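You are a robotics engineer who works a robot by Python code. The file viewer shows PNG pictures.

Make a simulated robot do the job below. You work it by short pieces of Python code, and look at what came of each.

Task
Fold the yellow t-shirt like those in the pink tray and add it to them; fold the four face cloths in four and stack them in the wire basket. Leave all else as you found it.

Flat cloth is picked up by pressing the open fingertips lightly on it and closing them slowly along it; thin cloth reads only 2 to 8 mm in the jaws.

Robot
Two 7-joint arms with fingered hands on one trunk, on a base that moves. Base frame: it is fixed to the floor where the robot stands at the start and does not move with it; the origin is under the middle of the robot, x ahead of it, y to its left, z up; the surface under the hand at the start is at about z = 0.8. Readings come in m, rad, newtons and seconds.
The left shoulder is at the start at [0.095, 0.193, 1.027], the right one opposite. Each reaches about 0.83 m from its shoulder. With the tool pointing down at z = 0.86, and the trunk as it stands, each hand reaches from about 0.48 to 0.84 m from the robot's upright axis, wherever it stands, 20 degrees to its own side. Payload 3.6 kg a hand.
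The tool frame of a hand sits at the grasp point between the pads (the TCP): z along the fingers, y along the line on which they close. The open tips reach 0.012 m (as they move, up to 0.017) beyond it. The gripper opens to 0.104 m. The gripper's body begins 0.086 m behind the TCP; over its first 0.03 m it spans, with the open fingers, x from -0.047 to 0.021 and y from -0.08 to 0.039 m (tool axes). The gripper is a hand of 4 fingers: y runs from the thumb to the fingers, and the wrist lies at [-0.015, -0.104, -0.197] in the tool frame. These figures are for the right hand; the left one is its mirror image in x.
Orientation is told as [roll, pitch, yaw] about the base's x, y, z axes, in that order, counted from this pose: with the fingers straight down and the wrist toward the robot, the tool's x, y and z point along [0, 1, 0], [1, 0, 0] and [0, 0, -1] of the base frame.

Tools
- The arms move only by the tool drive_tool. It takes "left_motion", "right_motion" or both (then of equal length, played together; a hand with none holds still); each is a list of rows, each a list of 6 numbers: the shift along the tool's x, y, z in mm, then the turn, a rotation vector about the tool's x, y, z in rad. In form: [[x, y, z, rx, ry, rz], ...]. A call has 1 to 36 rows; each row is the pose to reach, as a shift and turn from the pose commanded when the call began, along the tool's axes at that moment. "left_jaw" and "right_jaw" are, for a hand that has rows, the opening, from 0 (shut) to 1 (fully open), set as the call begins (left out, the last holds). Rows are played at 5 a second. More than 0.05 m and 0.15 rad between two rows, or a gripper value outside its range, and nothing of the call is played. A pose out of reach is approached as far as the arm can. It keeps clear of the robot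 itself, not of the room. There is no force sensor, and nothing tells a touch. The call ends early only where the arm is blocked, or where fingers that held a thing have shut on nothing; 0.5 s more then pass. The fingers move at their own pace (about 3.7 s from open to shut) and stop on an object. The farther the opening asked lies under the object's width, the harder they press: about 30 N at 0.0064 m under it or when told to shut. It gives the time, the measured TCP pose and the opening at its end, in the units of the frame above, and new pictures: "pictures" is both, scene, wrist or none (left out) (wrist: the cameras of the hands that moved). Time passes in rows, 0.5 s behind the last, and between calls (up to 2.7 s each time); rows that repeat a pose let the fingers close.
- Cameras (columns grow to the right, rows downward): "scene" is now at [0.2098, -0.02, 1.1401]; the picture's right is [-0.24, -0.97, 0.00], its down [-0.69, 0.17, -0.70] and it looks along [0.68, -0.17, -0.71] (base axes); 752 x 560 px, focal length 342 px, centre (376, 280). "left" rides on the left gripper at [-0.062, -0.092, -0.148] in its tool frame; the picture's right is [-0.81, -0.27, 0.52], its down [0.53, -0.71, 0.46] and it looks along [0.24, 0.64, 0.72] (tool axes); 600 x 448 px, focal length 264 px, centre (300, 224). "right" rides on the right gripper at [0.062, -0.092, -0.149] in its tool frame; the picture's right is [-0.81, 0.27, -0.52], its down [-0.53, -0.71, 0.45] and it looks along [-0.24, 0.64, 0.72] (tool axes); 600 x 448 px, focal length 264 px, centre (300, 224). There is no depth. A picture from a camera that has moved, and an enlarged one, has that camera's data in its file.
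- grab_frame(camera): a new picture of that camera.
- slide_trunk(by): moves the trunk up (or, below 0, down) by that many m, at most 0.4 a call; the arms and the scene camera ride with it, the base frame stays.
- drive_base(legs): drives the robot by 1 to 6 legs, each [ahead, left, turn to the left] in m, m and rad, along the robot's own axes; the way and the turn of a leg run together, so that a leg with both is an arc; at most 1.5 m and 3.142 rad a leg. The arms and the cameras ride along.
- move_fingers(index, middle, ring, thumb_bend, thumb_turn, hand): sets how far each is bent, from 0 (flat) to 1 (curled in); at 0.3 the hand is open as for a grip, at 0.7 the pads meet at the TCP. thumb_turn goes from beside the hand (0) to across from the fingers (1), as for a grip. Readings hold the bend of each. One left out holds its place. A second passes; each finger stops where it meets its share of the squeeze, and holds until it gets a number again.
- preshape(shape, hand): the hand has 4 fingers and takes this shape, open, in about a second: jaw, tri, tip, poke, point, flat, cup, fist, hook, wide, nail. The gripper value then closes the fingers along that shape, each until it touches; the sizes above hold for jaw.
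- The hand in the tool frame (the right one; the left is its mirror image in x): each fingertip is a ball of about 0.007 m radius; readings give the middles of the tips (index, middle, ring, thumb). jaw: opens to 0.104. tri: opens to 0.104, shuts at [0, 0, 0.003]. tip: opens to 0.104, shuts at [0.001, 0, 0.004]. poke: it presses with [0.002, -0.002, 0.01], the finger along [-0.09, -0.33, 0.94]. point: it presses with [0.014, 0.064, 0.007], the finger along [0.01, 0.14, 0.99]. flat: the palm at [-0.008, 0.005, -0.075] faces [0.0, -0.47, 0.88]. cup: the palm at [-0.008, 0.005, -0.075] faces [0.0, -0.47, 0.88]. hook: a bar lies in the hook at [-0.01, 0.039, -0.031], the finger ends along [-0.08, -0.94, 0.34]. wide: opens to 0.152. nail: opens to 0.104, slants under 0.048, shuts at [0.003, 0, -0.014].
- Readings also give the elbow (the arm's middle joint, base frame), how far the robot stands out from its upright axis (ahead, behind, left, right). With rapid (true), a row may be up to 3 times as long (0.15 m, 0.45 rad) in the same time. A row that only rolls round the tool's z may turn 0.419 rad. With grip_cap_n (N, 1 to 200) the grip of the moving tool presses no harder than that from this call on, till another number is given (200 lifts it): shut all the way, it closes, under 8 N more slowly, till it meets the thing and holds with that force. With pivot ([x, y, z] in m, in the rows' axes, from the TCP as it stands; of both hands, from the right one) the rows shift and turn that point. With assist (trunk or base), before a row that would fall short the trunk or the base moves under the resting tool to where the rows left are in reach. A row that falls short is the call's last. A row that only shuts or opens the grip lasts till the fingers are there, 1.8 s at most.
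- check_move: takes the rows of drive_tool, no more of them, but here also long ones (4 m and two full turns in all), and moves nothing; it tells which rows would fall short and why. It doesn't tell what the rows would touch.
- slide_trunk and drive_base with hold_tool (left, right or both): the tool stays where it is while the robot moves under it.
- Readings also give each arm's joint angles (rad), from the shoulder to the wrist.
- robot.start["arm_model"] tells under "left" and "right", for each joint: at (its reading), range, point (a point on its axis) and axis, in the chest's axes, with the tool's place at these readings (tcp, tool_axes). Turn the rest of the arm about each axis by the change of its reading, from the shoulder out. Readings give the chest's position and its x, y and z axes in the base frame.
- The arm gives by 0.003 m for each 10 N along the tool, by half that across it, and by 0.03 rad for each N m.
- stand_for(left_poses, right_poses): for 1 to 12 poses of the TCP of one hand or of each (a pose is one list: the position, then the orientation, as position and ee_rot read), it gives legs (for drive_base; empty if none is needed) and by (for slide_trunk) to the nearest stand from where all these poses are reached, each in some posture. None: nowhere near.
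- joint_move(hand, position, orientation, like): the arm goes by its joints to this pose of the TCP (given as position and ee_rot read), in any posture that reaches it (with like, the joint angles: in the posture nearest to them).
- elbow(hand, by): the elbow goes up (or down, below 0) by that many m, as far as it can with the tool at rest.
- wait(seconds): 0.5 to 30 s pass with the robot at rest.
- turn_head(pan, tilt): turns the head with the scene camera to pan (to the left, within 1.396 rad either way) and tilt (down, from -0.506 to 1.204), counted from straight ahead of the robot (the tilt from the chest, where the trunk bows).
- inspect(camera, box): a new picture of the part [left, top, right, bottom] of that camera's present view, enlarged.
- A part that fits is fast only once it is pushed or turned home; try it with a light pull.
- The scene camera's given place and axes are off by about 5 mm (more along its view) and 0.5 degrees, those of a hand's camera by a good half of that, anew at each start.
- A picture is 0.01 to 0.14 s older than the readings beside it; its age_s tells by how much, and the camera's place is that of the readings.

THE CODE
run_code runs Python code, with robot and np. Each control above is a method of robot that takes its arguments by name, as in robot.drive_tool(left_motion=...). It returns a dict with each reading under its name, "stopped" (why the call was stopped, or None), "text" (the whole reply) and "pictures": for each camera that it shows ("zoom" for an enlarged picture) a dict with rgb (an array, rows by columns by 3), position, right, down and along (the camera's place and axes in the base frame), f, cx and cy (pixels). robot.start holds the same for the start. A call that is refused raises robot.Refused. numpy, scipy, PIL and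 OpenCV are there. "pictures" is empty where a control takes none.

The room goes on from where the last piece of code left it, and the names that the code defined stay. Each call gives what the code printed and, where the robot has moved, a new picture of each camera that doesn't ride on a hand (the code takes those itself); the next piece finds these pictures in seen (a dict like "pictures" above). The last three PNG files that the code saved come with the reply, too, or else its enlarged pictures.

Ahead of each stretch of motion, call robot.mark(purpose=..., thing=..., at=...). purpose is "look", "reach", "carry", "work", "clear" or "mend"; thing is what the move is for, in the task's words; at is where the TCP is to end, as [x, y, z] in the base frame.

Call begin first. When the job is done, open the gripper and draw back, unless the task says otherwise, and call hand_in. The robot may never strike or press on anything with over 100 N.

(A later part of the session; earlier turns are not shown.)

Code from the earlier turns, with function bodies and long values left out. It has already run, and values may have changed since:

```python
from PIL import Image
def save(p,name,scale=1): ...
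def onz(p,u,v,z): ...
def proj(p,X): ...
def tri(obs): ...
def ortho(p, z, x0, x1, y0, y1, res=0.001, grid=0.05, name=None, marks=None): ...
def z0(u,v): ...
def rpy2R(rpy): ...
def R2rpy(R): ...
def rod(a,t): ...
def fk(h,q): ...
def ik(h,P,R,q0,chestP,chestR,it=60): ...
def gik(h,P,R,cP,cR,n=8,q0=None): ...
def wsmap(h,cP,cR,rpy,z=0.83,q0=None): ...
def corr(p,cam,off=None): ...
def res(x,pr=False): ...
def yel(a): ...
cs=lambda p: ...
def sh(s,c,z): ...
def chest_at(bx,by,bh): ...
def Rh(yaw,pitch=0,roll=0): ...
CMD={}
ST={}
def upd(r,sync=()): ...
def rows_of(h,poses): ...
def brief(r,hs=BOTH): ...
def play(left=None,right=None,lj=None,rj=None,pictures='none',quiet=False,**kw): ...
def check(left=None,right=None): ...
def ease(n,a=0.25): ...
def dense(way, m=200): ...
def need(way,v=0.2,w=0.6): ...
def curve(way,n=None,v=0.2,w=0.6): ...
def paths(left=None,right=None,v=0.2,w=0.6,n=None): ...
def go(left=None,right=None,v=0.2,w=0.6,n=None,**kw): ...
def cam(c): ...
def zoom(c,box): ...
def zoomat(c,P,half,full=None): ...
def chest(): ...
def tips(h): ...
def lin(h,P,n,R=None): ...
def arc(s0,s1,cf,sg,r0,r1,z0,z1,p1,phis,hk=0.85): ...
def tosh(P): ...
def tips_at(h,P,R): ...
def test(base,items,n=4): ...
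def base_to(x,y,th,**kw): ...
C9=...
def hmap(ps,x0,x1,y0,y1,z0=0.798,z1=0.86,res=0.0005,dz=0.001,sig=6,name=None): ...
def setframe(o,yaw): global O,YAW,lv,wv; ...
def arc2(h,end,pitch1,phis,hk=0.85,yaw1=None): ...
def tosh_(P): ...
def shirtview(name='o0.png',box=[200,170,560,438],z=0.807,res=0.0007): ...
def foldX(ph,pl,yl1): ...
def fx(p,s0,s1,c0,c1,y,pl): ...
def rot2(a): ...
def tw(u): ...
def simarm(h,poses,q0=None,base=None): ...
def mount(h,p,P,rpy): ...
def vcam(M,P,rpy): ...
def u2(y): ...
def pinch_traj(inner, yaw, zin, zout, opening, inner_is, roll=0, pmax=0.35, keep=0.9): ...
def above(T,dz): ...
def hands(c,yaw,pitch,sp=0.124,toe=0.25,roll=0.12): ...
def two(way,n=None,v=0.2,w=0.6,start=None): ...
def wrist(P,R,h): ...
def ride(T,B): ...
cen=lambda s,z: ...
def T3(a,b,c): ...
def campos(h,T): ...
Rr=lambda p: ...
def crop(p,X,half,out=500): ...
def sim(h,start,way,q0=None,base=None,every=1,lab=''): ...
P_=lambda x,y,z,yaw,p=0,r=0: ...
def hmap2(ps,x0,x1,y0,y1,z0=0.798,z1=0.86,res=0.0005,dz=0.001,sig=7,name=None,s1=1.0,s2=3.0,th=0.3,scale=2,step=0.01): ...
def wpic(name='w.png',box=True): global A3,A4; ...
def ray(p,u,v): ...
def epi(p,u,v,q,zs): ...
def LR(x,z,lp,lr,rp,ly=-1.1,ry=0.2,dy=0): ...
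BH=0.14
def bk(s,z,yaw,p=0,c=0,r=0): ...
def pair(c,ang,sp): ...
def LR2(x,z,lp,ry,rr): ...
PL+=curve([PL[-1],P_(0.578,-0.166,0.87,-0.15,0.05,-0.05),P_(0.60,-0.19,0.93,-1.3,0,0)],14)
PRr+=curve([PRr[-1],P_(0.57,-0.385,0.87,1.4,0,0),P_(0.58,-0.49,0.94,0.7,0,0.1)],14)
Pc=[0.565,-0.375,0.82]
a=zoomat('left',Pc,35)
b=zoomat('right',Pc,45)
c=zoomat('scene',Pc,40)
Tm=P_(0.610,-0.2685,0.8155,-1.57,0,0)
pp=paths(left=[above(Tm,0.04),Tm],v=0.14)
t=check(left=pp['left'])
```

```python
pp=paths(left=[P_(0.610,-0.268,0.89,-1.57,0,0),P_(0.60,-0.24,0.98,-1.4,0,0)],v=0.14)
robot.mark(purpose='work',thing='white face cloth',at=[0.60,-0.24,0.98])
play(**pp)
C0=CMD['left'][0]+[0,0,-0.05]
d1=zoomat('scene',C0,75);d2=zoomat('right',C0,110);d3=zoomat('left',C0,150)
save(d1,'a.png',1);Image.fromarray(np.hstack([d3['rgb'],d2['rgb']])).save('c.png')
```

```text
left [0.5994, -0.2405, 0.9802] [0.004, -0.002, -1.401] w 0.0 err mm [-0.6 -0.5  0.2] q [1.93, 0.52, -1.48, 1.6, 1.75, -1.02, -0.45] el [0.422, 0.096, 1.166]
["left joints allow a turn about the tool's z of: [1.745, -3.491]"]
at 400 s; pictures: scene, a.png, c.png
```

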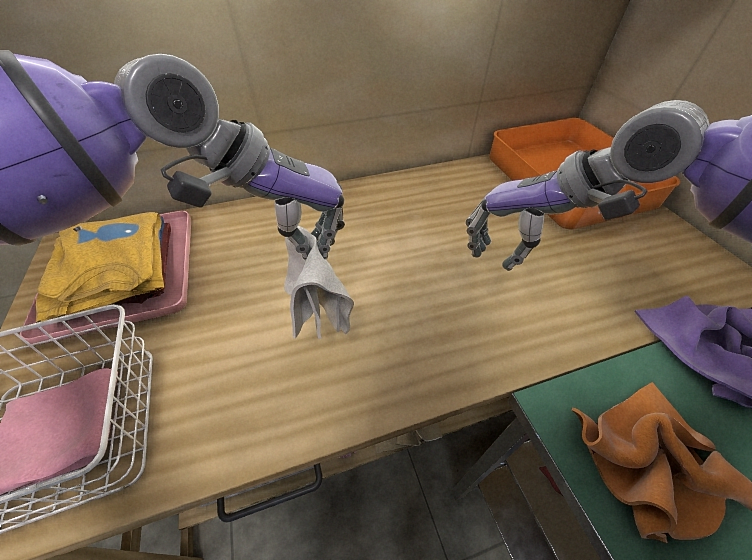

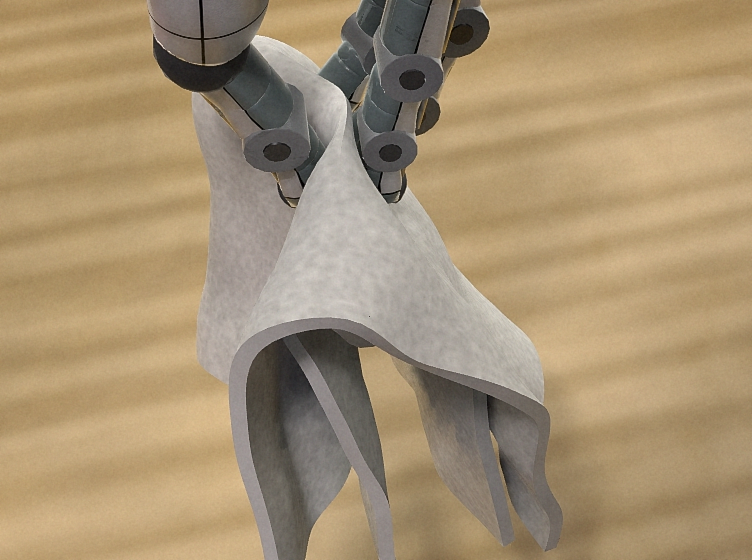

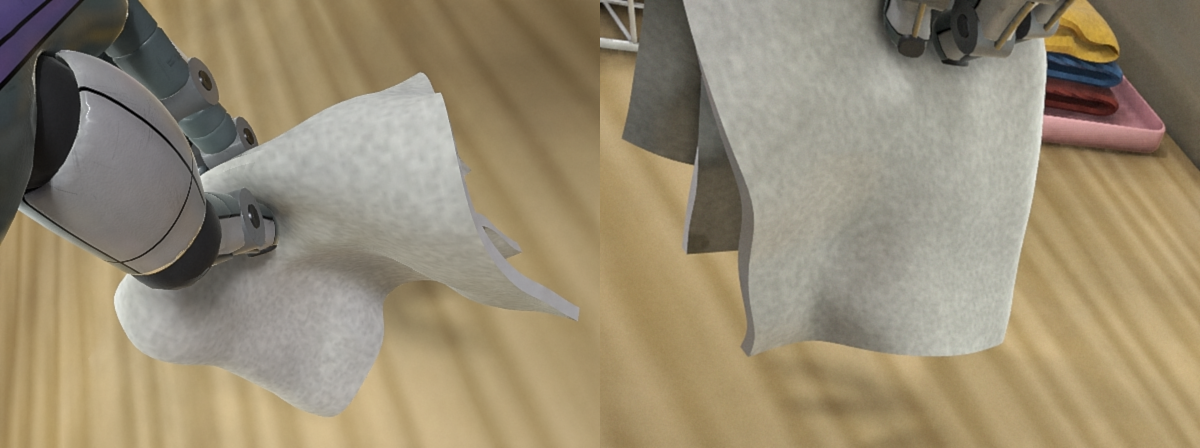

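```python
C0=CMD['left'][0]+[-0.02,0,-0.08]
d1=zoomat('scene',C0,70);d2=zoomat('right',C0,110);d3=zoomat('left',C0,150)
save(d1,'a.png',1);Image.fromarray(np.hstack([d3['rgb'],d2['rgb']])).save('c.png')
S=cam('scene')
print([onz(S,u,v,0.909).round(3) for u,v in[(120,307),(108,430),(85,478)]])
```

```text
[array([0.616, 0.048, 0.909]), array([0.439, 0.013, 0.909]), array([0.393, 0.022, 0.909])]
at 404 s; pictures: a.png, c.png
```

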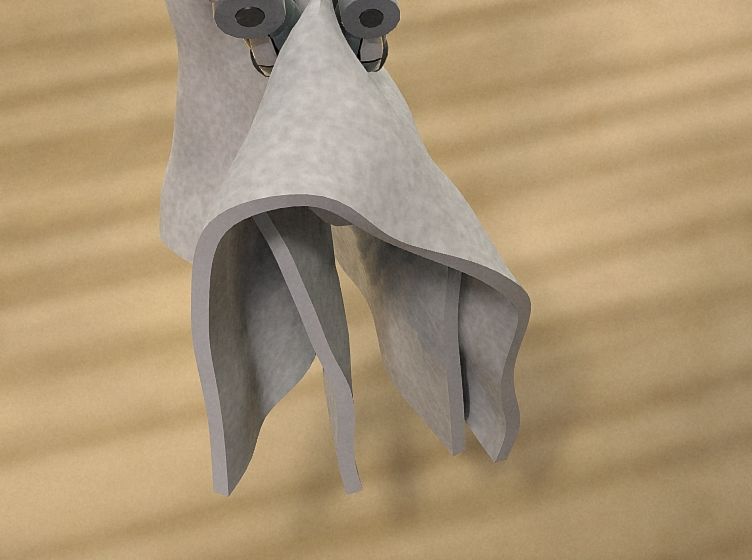

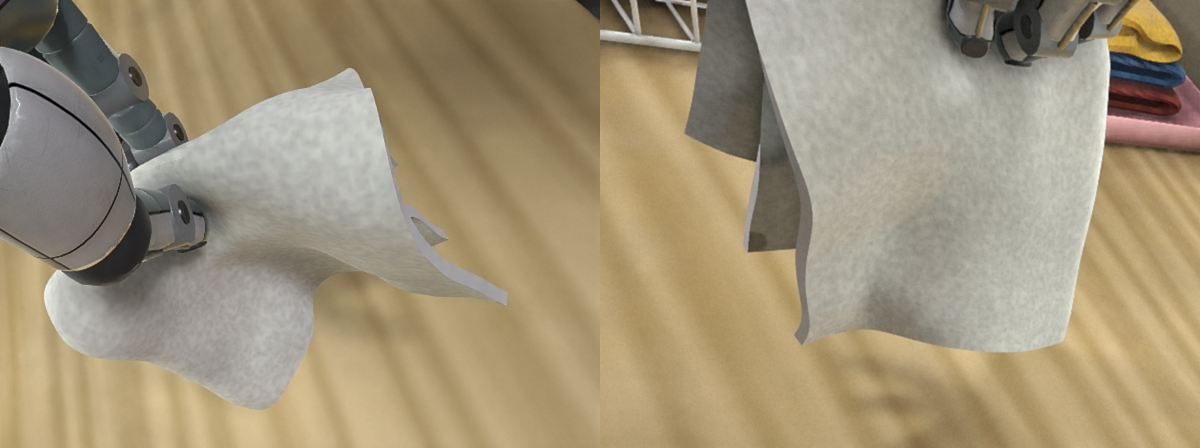

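```python
def rel(X):
    d=X-CMD['left'][0];yw=R2rpy(CMD['left'][1])[2];return np.round([d[:2]@u2(yw),d[:2]@u2(yw+np.pi/2),d[2]],3)
for nm,L in[('TL',[(d1,222,494),(d3,507,298),(d2,86,133)]),('BL',[(d1,354,492),(d3,446,240),(d2,146,251)]),('TR',[(d1,502,461),(d2,201,344)]),('spine R',[(d1,402,92),(d2,464,340)]),('spine L',[(d1,165,240),(d3,265,407)])]:
    X,e=tri(L);print(nm,rel(X),e)
```

```text
TL [-0.058 -0.07  -0.082] [0.0011, 0.0007, 0.0007]
BL [-0.027 -0.066 -0.107] [0.0011, 0.0009, 0.0005]
TR [ 0.016 -0.066 -0.114] [0.0002, 0.0002]
spine R [ 0.027  0.056 -0.11 ] [0.0143, 0.0143]
spine L [-0.056  0.031 -0.097] [0.0003, 0.0003]
at 404 s; pictures: none, as the robot has not moved
```

```python
YC=BH; BC=np.array([0.495,0.142])
pp=paths(left=[P_(0.57,-0.08,1.06,-0.75),bk(0.02,1.07,YC-0.2,0,-0.06),bk(-0.015,1.03,YC,0.05,0.003),bk(-0.03,0.975,YC,0.12,0.005),bk(-0.062,0.953,YC,0.25,0.005)],v=0.18)
o=simarm('left',pp['left']);print(max(e for q,e,el in o),max(q[3] for q,e,el in o),o[-1][2])
t=check(left=pp['left'])
if 'short' not in t:
    robot.mark(purpose='carry',thing='white face cloth',at=pp['left'][-1][0].round(3).tolist())
    upd(robot.turn_head(pan=0.3,tilt=0.85))
    play(**pp)
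    d1=zoomat('scene',[0.48,0.14,0.87],110);wpic(box=False);save(d1,'a.png',1.2)
```

```text
0.0004909980996625199 2.278463575262704 [0.11537416 0.26409005 1.18794138]
check: every row is in reach
left fingertips at the last pose, as now bent (base frame): [[0.434, 0.132, 0.948], [0.432, 0.149, 0.948], [0.428, 0.165, 0.953], [0.417, 0.136, 0.954]]
left [0.4327, 0.1376, 0.9533] [0.002, 0.251, 0.138] w 0.0 err mm [-0.2 -0.7  0.3] q [2.05, 1.7, -1.66, 2.28, 1.26, -1.21, 0.72] el [0.116, 0.264, 1.188]
["left joints allow a turn about the tool's z of: [3.665, -2.269]"]
at 410 s; pictures: scene, w.png, a.png
```

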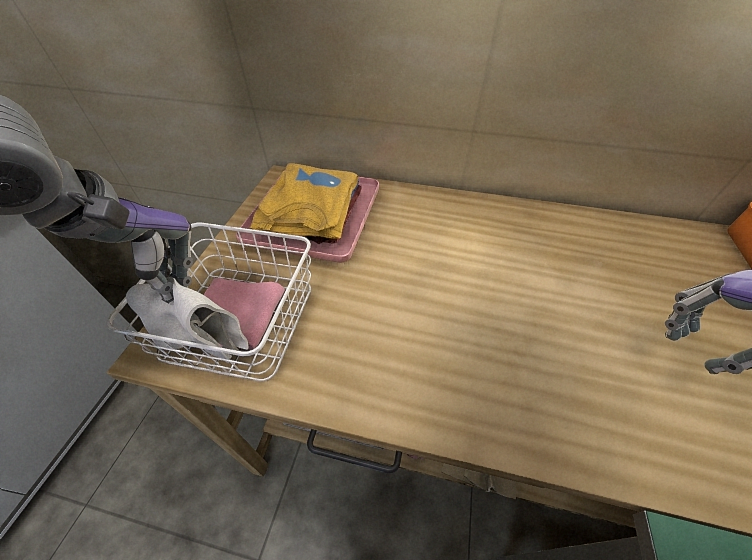

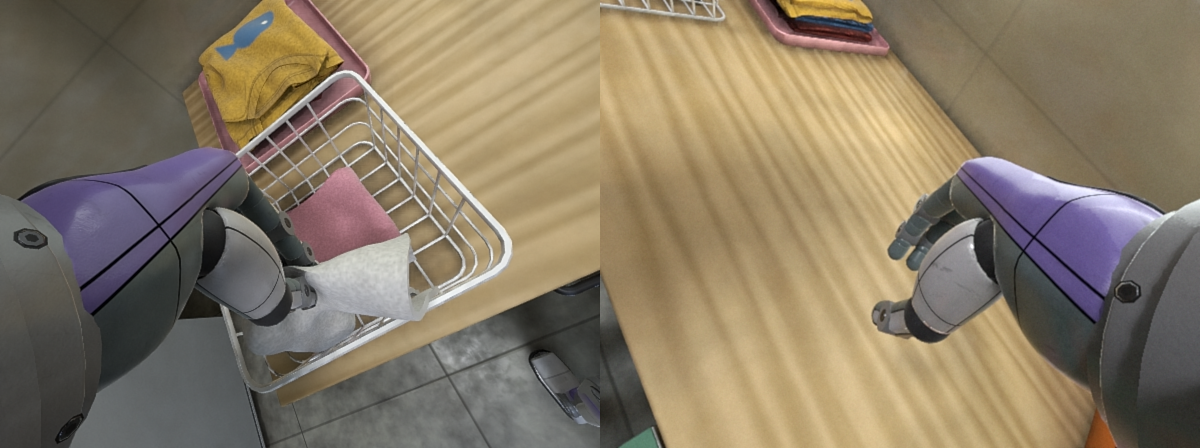

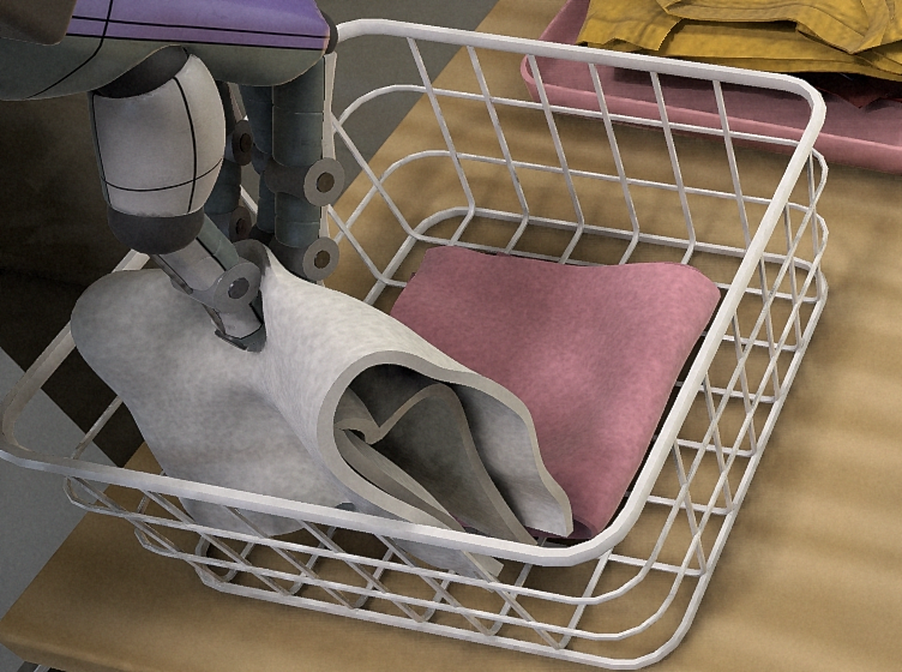

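```python
X=onz(d1,568/1.2,532/1.2,0.835);print(X,(X[:2]-BC)@u2(YC),(X[:2]-BC)@u2(YC+np.pi/2))
pp=paths(left=[bk(-0.058,0.942,YC,0.35,0.005),bk(-0.035,0.929,YC,0.42,0.005),bk(0.0,0.906,YC,0.4,0.005),bk(0.030,0.877,YC,0.25,0.005),bk(0.046,0.850,YC,0.08,0.005)],v=0.08)
t=check(left=pp['left'])
if 'short' not in t:
    play(**pp)
    d1=zoomat('scene',[0.495,0.14,0.85],100);A3=cam('left');save(d1,'a.png',1.2);save(A3,'w.png',1.5)
```

```text
[0.43680041 0.07153997 0.835     ] -0.06746238005745708 -0.06164929674600942
check: every row is in reach
left fingertips at the last pose, as now bent (base frame): [[0.54, 0.147, 0.847], [0.54, 0.164, 0.844], [0.535, 0.18, 0.85], [0.526, 0.156, 0.849]]
left [0.5389, 0.1522, 0.8507] [-0.002, 0.082, 0.143] w 0.0 err mm [-1.  -1.2  0.7] q [1.77, 1.41, -1.74, 1.93, 0.9, -0.78, 0.92] el [0.203, 0.259, 1.166]
["left joints allow a turn about the tool's z of: [0.349, -2.443]"]
at 414 s; pictures: scene, a.png, w.png
```

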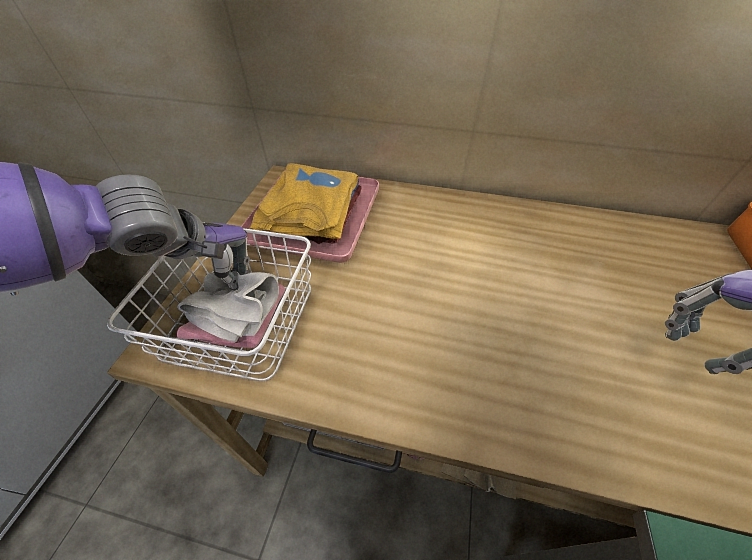

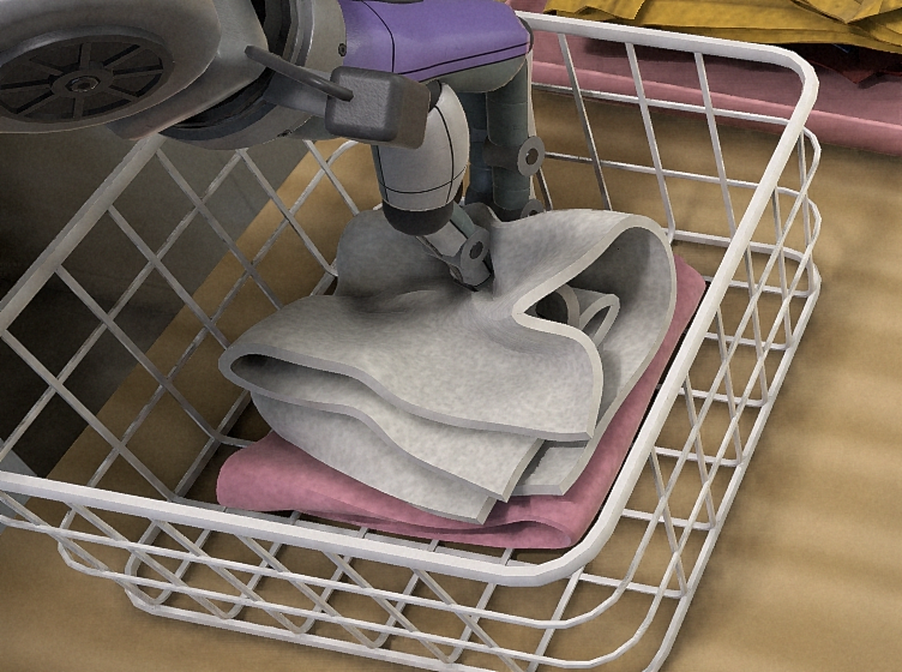

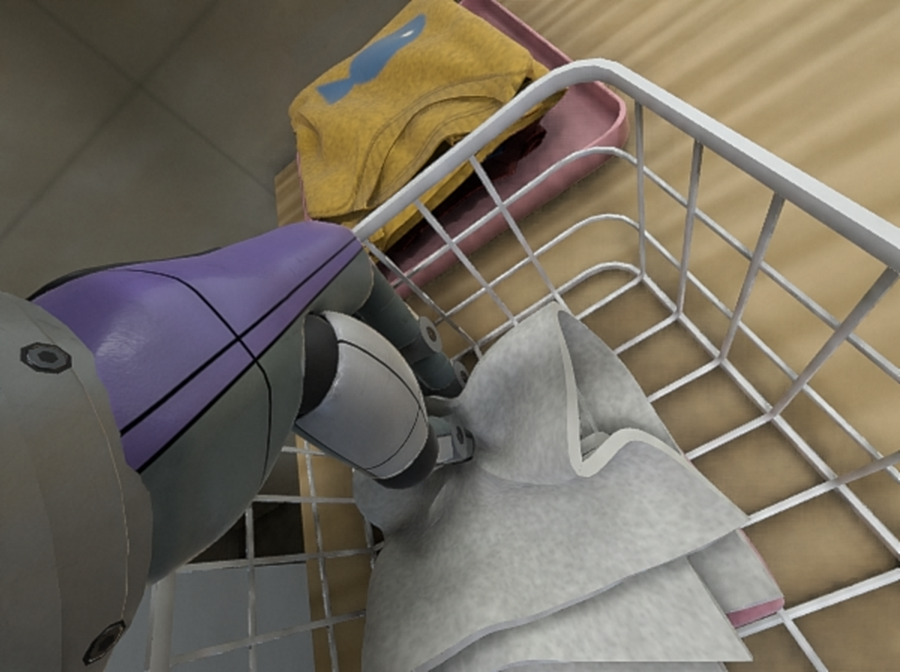

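```python
PL=[CMD['left']]+curve([CMD['left'],bk(0.046,0.860,YC,-0.2,0.005)],5)
PL+=curve([PL[-1],bk(0.05,0.89,YC,-0.2,0.005),bk(0.04,0.97,YC,-0.05,0.005)],7)
t=check(left=PL)
if 'short' not in t:
    robot.mark(purpose='clear',thing='white face cloth',at=PL[-1][0].round(3).tolist())
    play(left=PL,lj=0.28)
    d1=zoomat('scene',[0.495,0.14,0.84],85);A3=zoomat('left',[0.495,0.14,0.84],170);save(d1,'a.png',1.2);save(A3,'w.png',1.5)
```

```text
check: every row is in reach
left fingertips at the last pose, as now bent (base frame): [[0.534, 0.146, 0.967], [0.535, 0.163, 0.964], [0.529, 0.18, 0.97], [0.52, 0.155, 0.967]]
left [0.5338, 0.152, 0.9691] [-0.002, -0.047, 0.138] w 0.0296 err mm [-0.1 -0.5 -0.9] q [1.83, 1.58, -1.48, 2.14, 1.03, -0.96, 0.82] el [0.154, 0.265, 1.189]
["left joints allow a turn about the tool's z of: [3.491, -2.269]"]
at 418 s; pictures: scene, a.png, w.png
```

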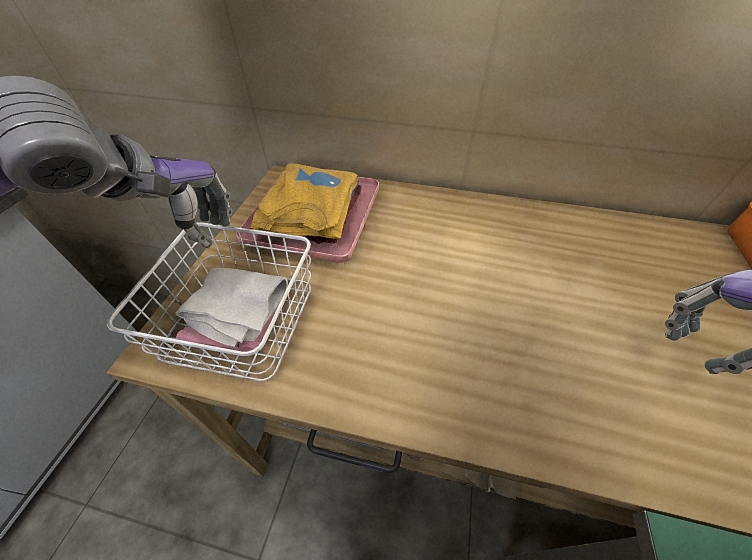

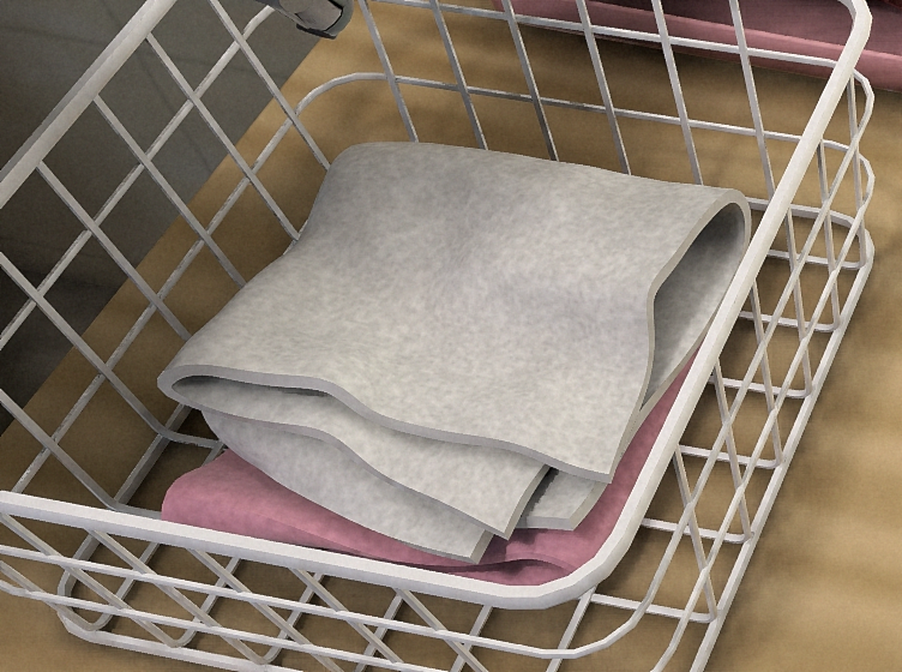

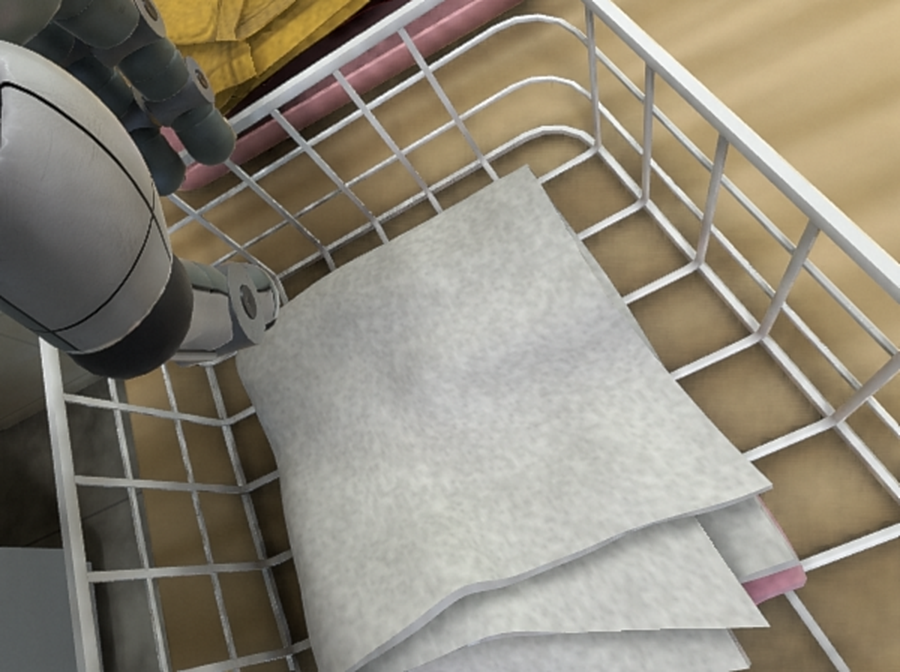

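```python
def relb(X): return np.round([(X[:2]-BC)@u2(BH),(X[:2]-BC)@u2(BH+np.pi/2),X[2]],3)
K4={}
for nm,a,b in[('top',(611,477),(772,487)),('2nd',(506,533),(768,625)),('3rd',(475,556),(750,668)),('bottom',(573,520),(799,563)),('spine R',(748,205),(527,166))]:
    X,e=tri([(d1,a[0]/1.2,a[1]/1.2),(A3,b[0]/1.5,b[1]/1.5)]);K4[nm]=X;print(nm,relb(X),e)
ks=['top','2nd','3rd','bottom'];print([[round(np.linalg.norm((K4[a]-K4[b])[:2]),3) for b in ks] for a in ks])
Lf=cam('left')
_=hmap2([d1,A3,Lf],0.40,0.60,0.04,0.25,res=0.0006,z0=0.81,z1=0.89,scale=2,step=0.012,name='h.png')
```

```text
top [-0.043 -0.076  0.848] [0.0007, 0.0007]
2nd [-0.067 -0.055  0.85 ] [0.0005, 0.0005]
3rd [-0.073 -0.046  0.843] [0.0009, 0.0009]
bottom [-0.058 -0.07   0.847] [0.001, 0.001]
spine R [ 0.069 -0.074  0.843] [0.0004, 0.0004]
[[np.float64(0.0), np.float64(0.032), np.float64(0.042), np.float64(0.016)], [np.float64(0.032), np.float64(0.0), np.float64(0.011), np.float64(0.017)], [np.float64(0.042), np.float64(0.011), np.float64(0.0), np.float64(0.028)], [np.float64(0.016), np.float64(0.017), np.float64(0.028), np.float64(0.0)]]
at 418 s; pictures: h.png
```

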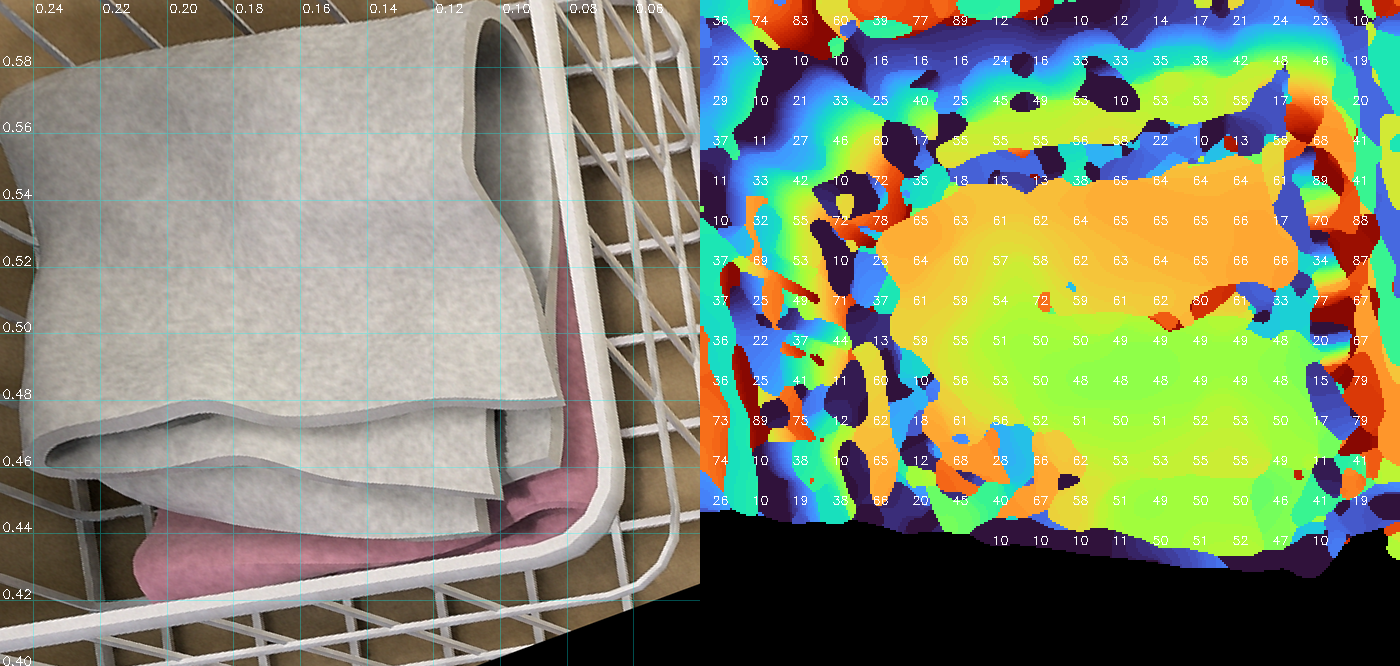

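```python
robot.mark(purpose='work',thing='white face cloth',at=bk(-0.005,0.866,YC,0.1,-0.046)[0].round(3).tolist())
PL=curve([CMD['left'],bk(0.02,0.905,YC,0.1,-0.052),bk(0.02,0.874,YC,0.1,-0.054)],6)
PL+=lin_(PL[-1],bk(-0.004,0.8665,YC,0.1,-0.046),6) if 'lin_' in globals() else curve([PL[-1],bk(-0.004,0.8665,YC,0.1,-0.046)],6)
play(left=PL)
d0=zoomat('scene',[0.495,0.14,0.84],85);save(d0,'a0.png',1.2)
```

```text
left [0.4972, 0.0957, 0.8661] [0.0, 0.099, 0.138] w 0.0296 err mm [-0.3 -0.2 -0.4] q [1.62, 1.45, -1.57, 2.19, 0.78, -0.96, 1.1] el [0.19, 0.261, 1.164]
["left joints allow a turn about the tool's z of: [3.665, -2.094]"]
at 421 s; pictures: scene, a0.png
```

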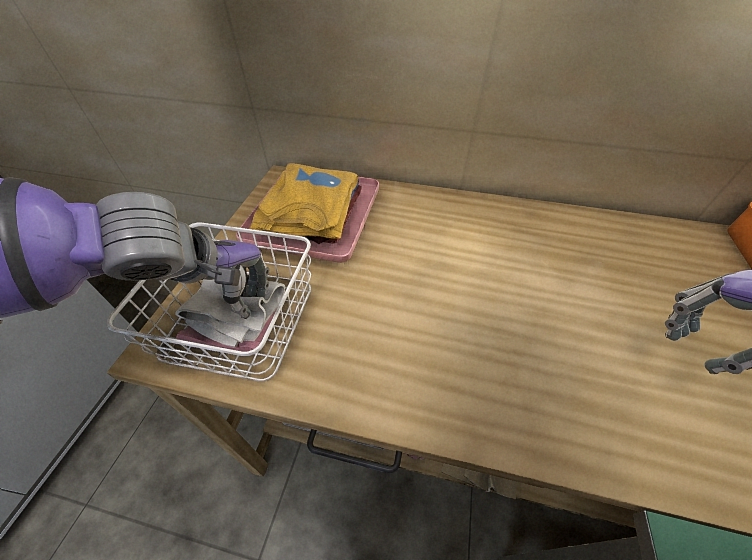

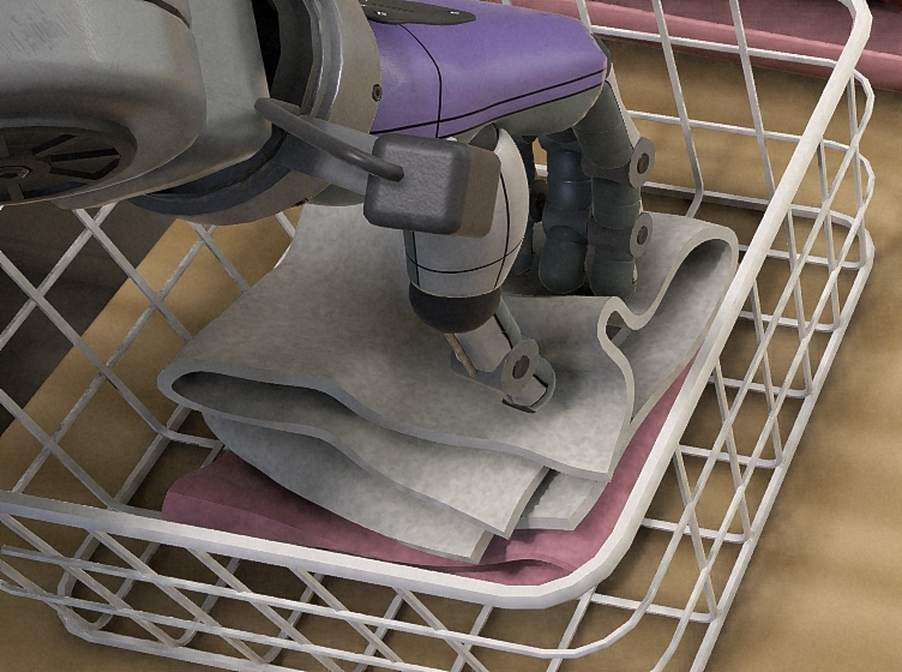

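```python
def fing(s,zb,c,p):  # pose that puts the finger tips' bottoms at (s,zb)
    R=Rh(YC,p,0);tip=np.array([0,0.0215,0.0038]);mid=np.r_[BC+s*u2(YC)+c*u2(YC+np.pi/2),zb+0.007];return (mid-R@tip,R)
PL=curve([CMD['left'],fing(0.014,0.874,-0.048,0.2),fing(-0.012,0.870,-0.054,0.33),fing(-0.020,0.8455,-0.056,0.36)],7)
PL+=curve([PL[-1],fing(-0.038,0.8455,-0.050,0.36)],5)
print(PL[-1][0]+PL[-1][1]@np.array([0,-0.065,-0.06]))
play(left=PL)
d0=zoomat('scene',[0.495,0.14,0.84],85);save(d0,'a0.png',1.2)
```

```text
[0.40644114 0.07902608 0.94268194]
left [0.445, 0.0844, 0.8631] [0.0, 0.361, 0.14] w 0.0296 err mm [-0.7 -0.2 -0.5] q [1.62, 1.44, -1.53, 2.2, 1.07, -1.14, 0.96] el [0.192, 0.261, 1.165]
["left joints allow a turn about the tool's z of: [3.665, -2.094]"]
at 424 s; pictures: scene, a0.png
```

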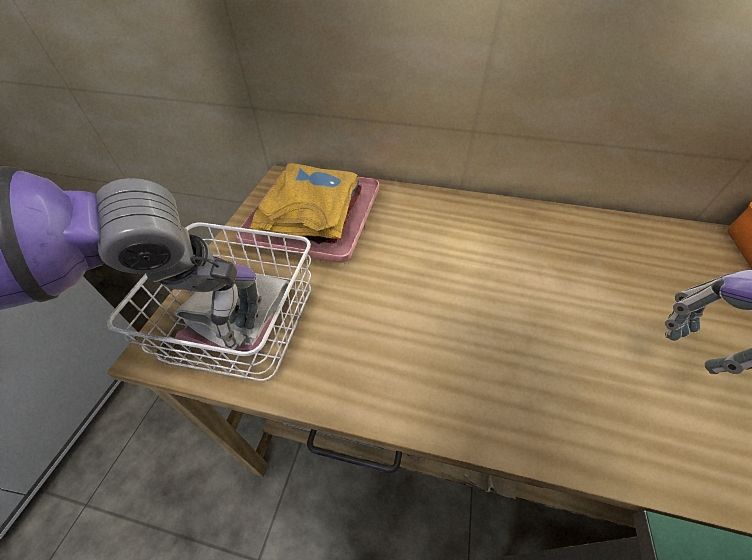

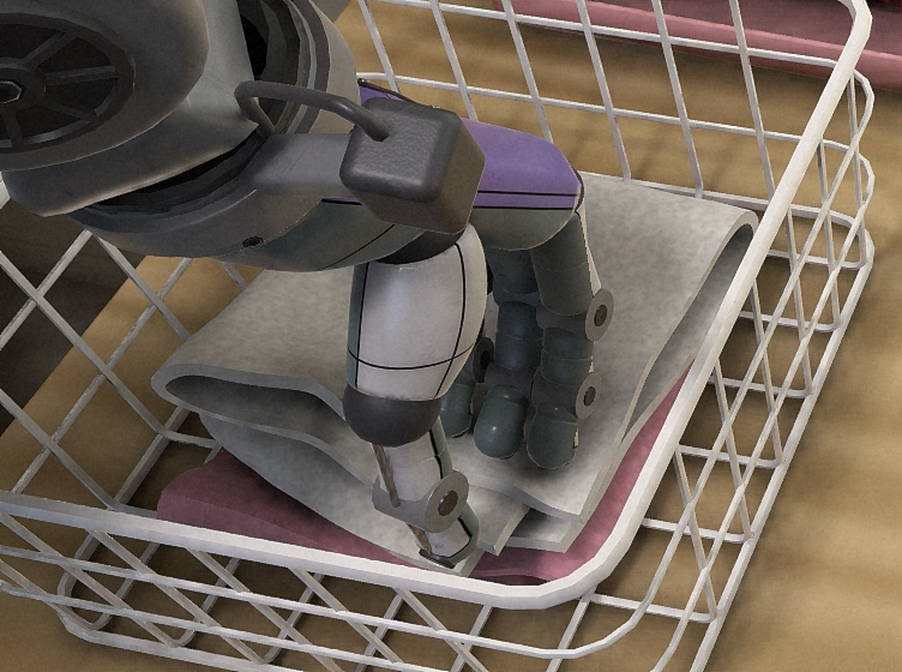

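```python
robot.mark(purpose='clear',thing='white face cloth',at=bk(0.03,0.98,YC,0,-0.03)[0].round(3).tolist())
go(left=[above(CMD['left'],0.035),bk(0.03,0.98,YC-0.1,0.05,-0.03)],v=0.15)
d1=zoomat('scene',[0.495,0.14,0.84],85);A3=zoomat('left',[0.485,0.14,0.84],170);save(d1,'a.png',1.2);save(A3,'w.png',1.5)
```

```text
left [0.5264, 0.1128, 0.98] [0.002, 0.056, 0.04] w 0.0296 err mm [ 0.2 -0.4  0. ] q [1.75, 1.5, -1.31, 2.16, 1.16, -1.11, 0.74] el [0.179, 0.263, 1.184]
["left joints allow a turn about the tool's z of: [3.491, -2.269]"]
at 426 s; pictures: scene, a.png, w.png
```

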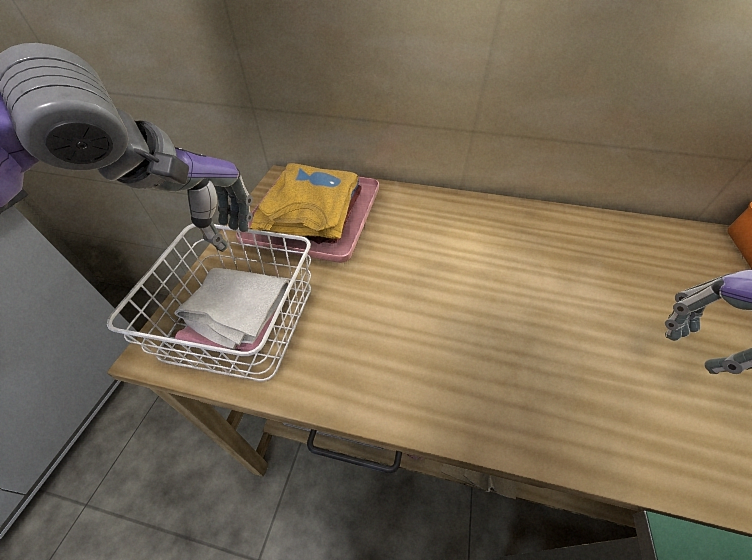

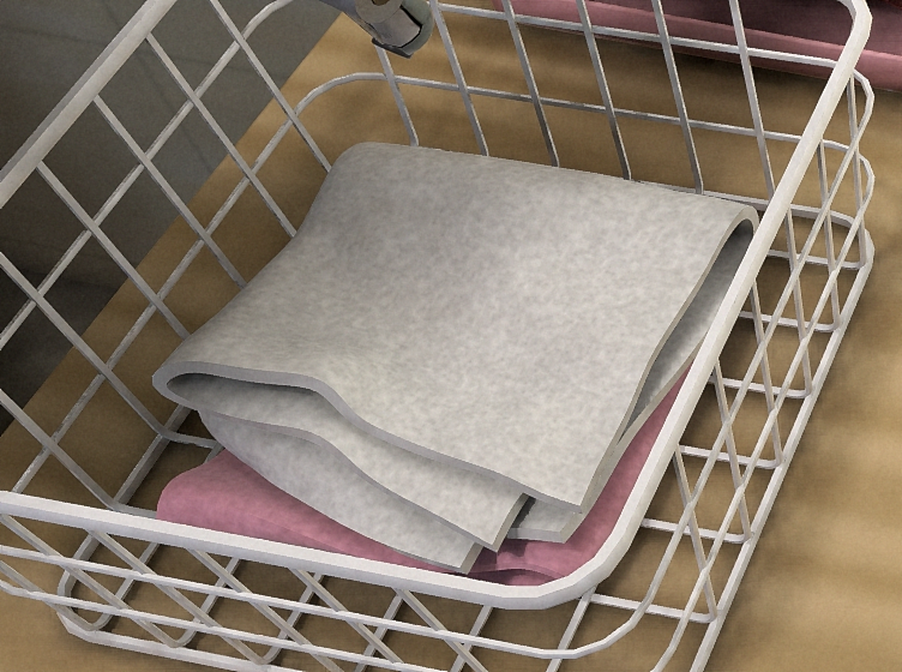

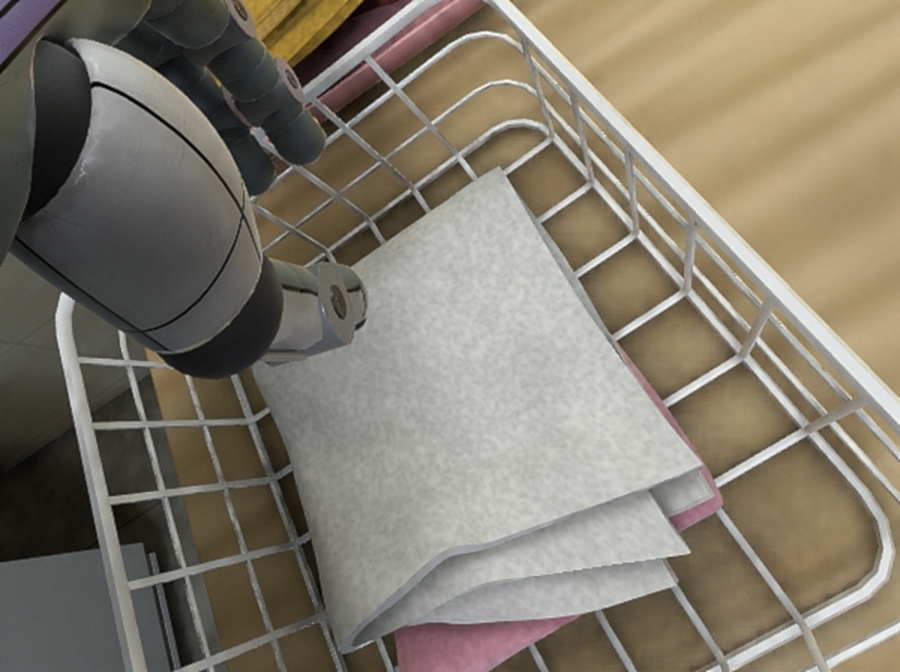

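```python
K4={}
for nm,a,b in[('top',(582,506),(701,465)),('2nd',(497,546),(690,552)),('3rd',(466,568),(677,583)),('bottom',(566,539),(714,495))]:
    X,e=tri([(d1,a[0]/1.2,a[1]/1.2),(A3,b[0]/1.5,b[1]/1.5)]);K4[nm]=X;print(nm,relb(X),e)
print([[round(float(np.linalg.norm((K4[a]-K4[b])[:2])),3) for b in ks] for a in ks])
robot.mark(purpose='look',thing='orange face cloth',at=CMD['right'][0].round(3).tolist())
upd(robot.turn_head(pan=-0.6,tilt=0.9))
ZO=zoomat('scene',[0.30,-0.66,0.82],125);ZP=zoomat('scene',[0.43,-0.88,0.82],90)
save(ZO,'zo.png',1.3);save(ZP,'zp.png',1.3)
```

```text
top [-0.053 -0.072  0.848] [0.0007, 0.0007]
2nd [-0.07  -0.054  0.848] [0.0006, 0.0006]
3rd [-0.076 -0.044  0.841] [0.0006, 0.0006]
bottom [-0.062 -0.069  0.843] [0.0005, 0.0005]
[[0.0, 0.025, 0.035, 0.009], [0.025, 0.0, 0.011, 0.018], [0.035, 0.011, 0.0, 0.029], [0.009, 0.018, 0.029, 0.0]]
at 427 s; pictures: scene, zo.png, zp.png
```

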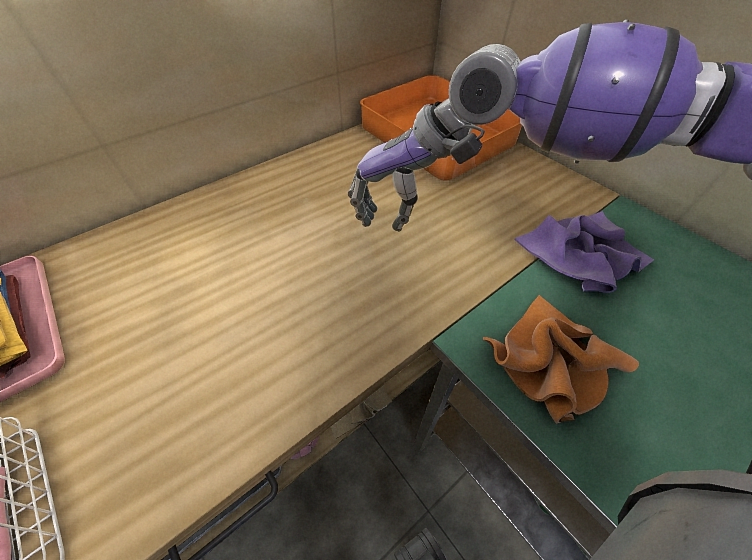

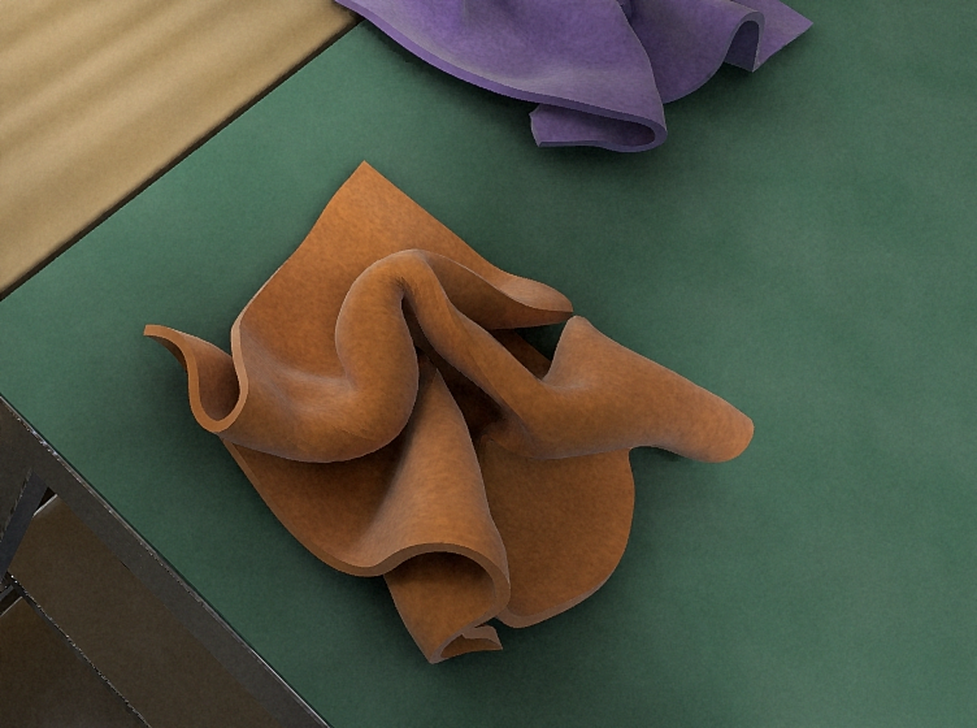

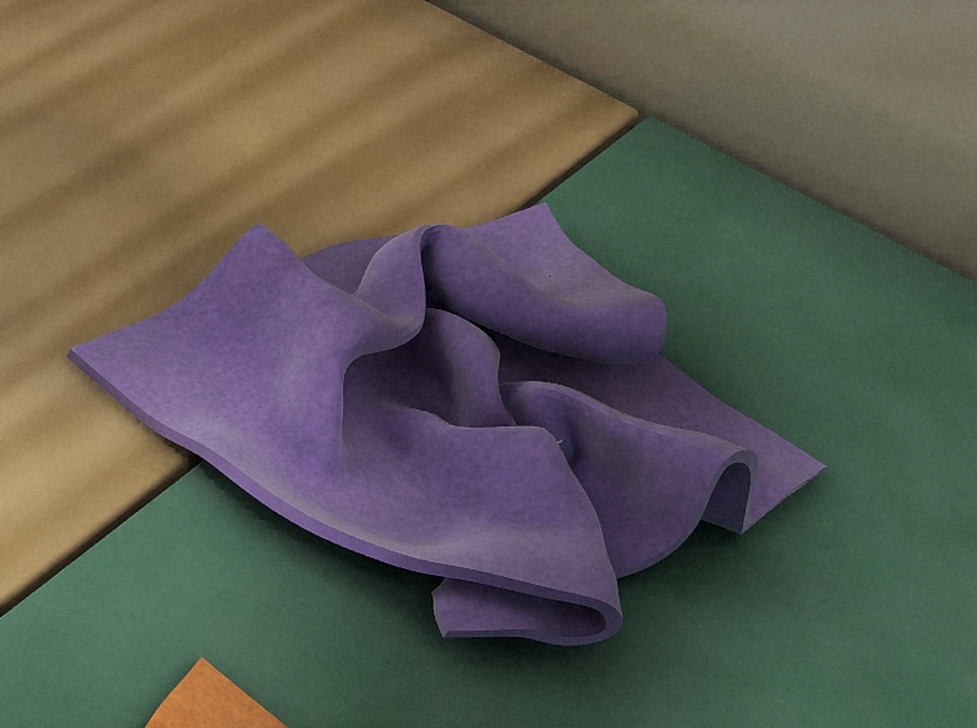

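```python
co=C9['orange'];cu=C9['purple']
for nm,a,b in[('P1',(365,162),(339,24)),('P2',(147,330),(156,177)),('U bottom',(217,432),(233,297)),('ridge',(236,330),(234,180)),('P3',(433,662),(436,545)),('fold tip',(574,315),(547,196))]:
    print(nm,tri([(ZO,a[0]/1.3,a[1]/1.3),(co,b[0],b[1])]))
for nm,a,b in[('Q1',(74,348),(46,182)),('Q2',(545,204),(457,79)),('Q3',(825,466),(734,346)),('Q4',(442,636),(397,486))]:
    print(nm,tri([(ZP,a[0]/1.3,a[1]/1.3),(cu,b[0],b[1])]))
for base in[(0.09,-0.24,0.05),(0.09,-0.22,-0.3),(0.08,-0.2,-0.55),(0.08,-0.2,-0.8)]:
    print(base,test(base,[('left',[0.385,-0.56,0.84],Rh(y)) for y in(-1.0,-1.57,-2.0)]),' || ',test(base,[('right',[0.375,-0.69,0.813],Rh(y)) for y in(-0.6,0.0,0.5)]))
```

```text
P1 (array([ 0.39958228, -0.7100908 ,  0.8010005 ]), [0.0, 0.0])
P2 (array([ 0.38337033, -0.55950863,  0.81426757]), [0.0001, 0.0001])
U bottom (array([ 0.33263746, -0.54042737,  0.83598968]), [0.0002, 0.0002])
ridge (array([ 0.36671551, -0.59613877,  0.80548106]), [0.0003, 0.0003])
P3 (array([ 0.23521326, -0.56071113,  0.80616469]), [0.0002, 0.0002])
fold tip (array([ 0.29815084, -0.7149485 ,  0.81229826]), [0.0006, 0.0006])
Q1 (array([ 0.52367296, -0.77747359,  0.80231125]), [0.0002, 0.0002])
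Q2 (array([ 0.48053024, -0.98716054,  0.80937657]), [0.0004, 0.0004])
Q3 (array([ 0.34227714, -0.95526998,  0.80666526]), [0.0002, 0.0002])
Q4 (array([ 0.36283153, -0.77518548,  0.81058178]), [0.0003, 0.0003])
(0.09, -0.24, 0.05) l X0.002 | l ok1.3 | l X0.029  ||  r ok2.3 | r ok2.1 | r ok1.9
(0.09, -0.22, -0.3) l ok1.6 | l ok1.5 | l ok1.4  ||  r ok2.1 | r ok2.0 | r ok1.8
(0.08, -0.2, -0.55) l ok1.7 | l ok1.7 | l ok1.5  ||  r ok1.9 | r ok1.8 | r ok1.5
(0.08, -0.2, -0.8) l ok1.9 | l ok1.9 | l ok1.7  ||  r ok1.7 | r ok1.6 | r ok1.3
at 427 s; pictures: none, as the robot has not moved
```

```python
WO=(0.09,-0.22,-0.3)
bx,by,bh=ST['robot x, y, heading']
sL,sR=ride(CMD['left'],WO),ride(CMD['right'],WO)
wl=[P_(0.53,-0.33,0.96,-1.0),P_(0.385,-0.53,0.885,-1.57,0,-0.05)];wr=[P_(0.44,-0.70,0.92,0.15,0,0.1),P_(0.385,-0.705,0.885,0.0,0,0.12)]
n=max(need([sL]+wl,0.22,0.6),need([sR]+wr,0.22,0.6));PL=curve([sL]+wl,n);PRr=curve([sR]+wr,n)
for h,p in(('left',PL),('right',PRr)):
    o=simarm(h,p,base=WO);print(h,max(e for q,e,el in o),o[-1][0].round(2),o[-1][2].round(3),min(el[2] for q,e,el in o))
print(min(np.linalg.norm(campos('left',a)-campos('right',b)) for a,b in zip(PL,PRr)),wrist(*PL[-1],'left'),wrist(*PRr[-1],'right'))
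robot.mark(purpose='reach',thing='orange face cloth',at=[0.385,-0.53,0.885])
base_to(*WO)
pp=paths(left=wl,right=wr,v=0.22)
t=check(**pp)
if 'short' not in t:
    play(**pp,lj=0.25,rj=0.28);wpic(box=False)
```

```text
left 0.0004780772459731361 [ 1.67  0.08 -1.56  1.72  1.   -0.99  0.44] [ 0.486 -0.146  1.083] 1.0826095714496546
right 0.00043867141658584846 [ 1.4   1.62 -1.34  1.94  1.59 -0.54 -0.01] [ 0.014 -0.726  1.19 ] 1.1572318811650528
0.22625906201608623 [ 0.40974432 -0.42598026  1.08100411] [ 0.281      -0.74347543  1.07878762]
base [0.0887, -0.2212, -0.294] None
left [0.6205, -0.0324, 0.9797] [-0.002, 0.049, -0.305] w 0.0296 err mm [0. 0. 0.] q [1.75, 1.5, -1.31, 2.16, 1.16, -1.1, 0.74] el [0.344, 0.228, 1.185]
right [0.466, -0.6187, 0.9399] [0.099, 0.002, 0.358] w 0.032 err mm [0. 0. 0.] q [1.57, 1.35, -1.22, 1.92, 1.62, -0.88, -0.13] el [0.096, -0.734, 1.157]
check: every row is in reach
left fingertips at the last pose, as now bent (base frame): [[0.378, -0.551, 0.882], [0.395, -0.552, 0.881], [0.412, -0.552, 0.884], [0.384, -0.507, 0.883]]
right fingertips at the last pose, as now bent (base frame): [[0.408, -0.699, 0.882], [0.408, -0.715, 0.88], [0.408, -0.732, 0.881], [0.361, -0.705, 0.882]]
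left [0.3849, -0.5303, 0.8852] [-0.047, -0.002, -1.573] w 0.023 err mm [-0.1 -0.3  0.2] q [1.67, 0.07, -1.57, 1.72, 1.0, -0.99, 0.44] el [0.486, -0.147, 1.083]
right [0.3848, -0.7047, 0.885] [0.119, 0.004, 0.003] w 0.0308 err mm [-0.2  0.3  0. ] q [1.37, 1.64, -1.32, 1.94, 1.59, -0.54, -0.01] el [0.015, -0.726, 1.192]
["left joints allow a turn about the tool's z of: [1.571, -1.745]", "right joints allow a turn about the tool's z of: [0.0, 0.0]"]
at 433 s; pictures: scene, w.png
```

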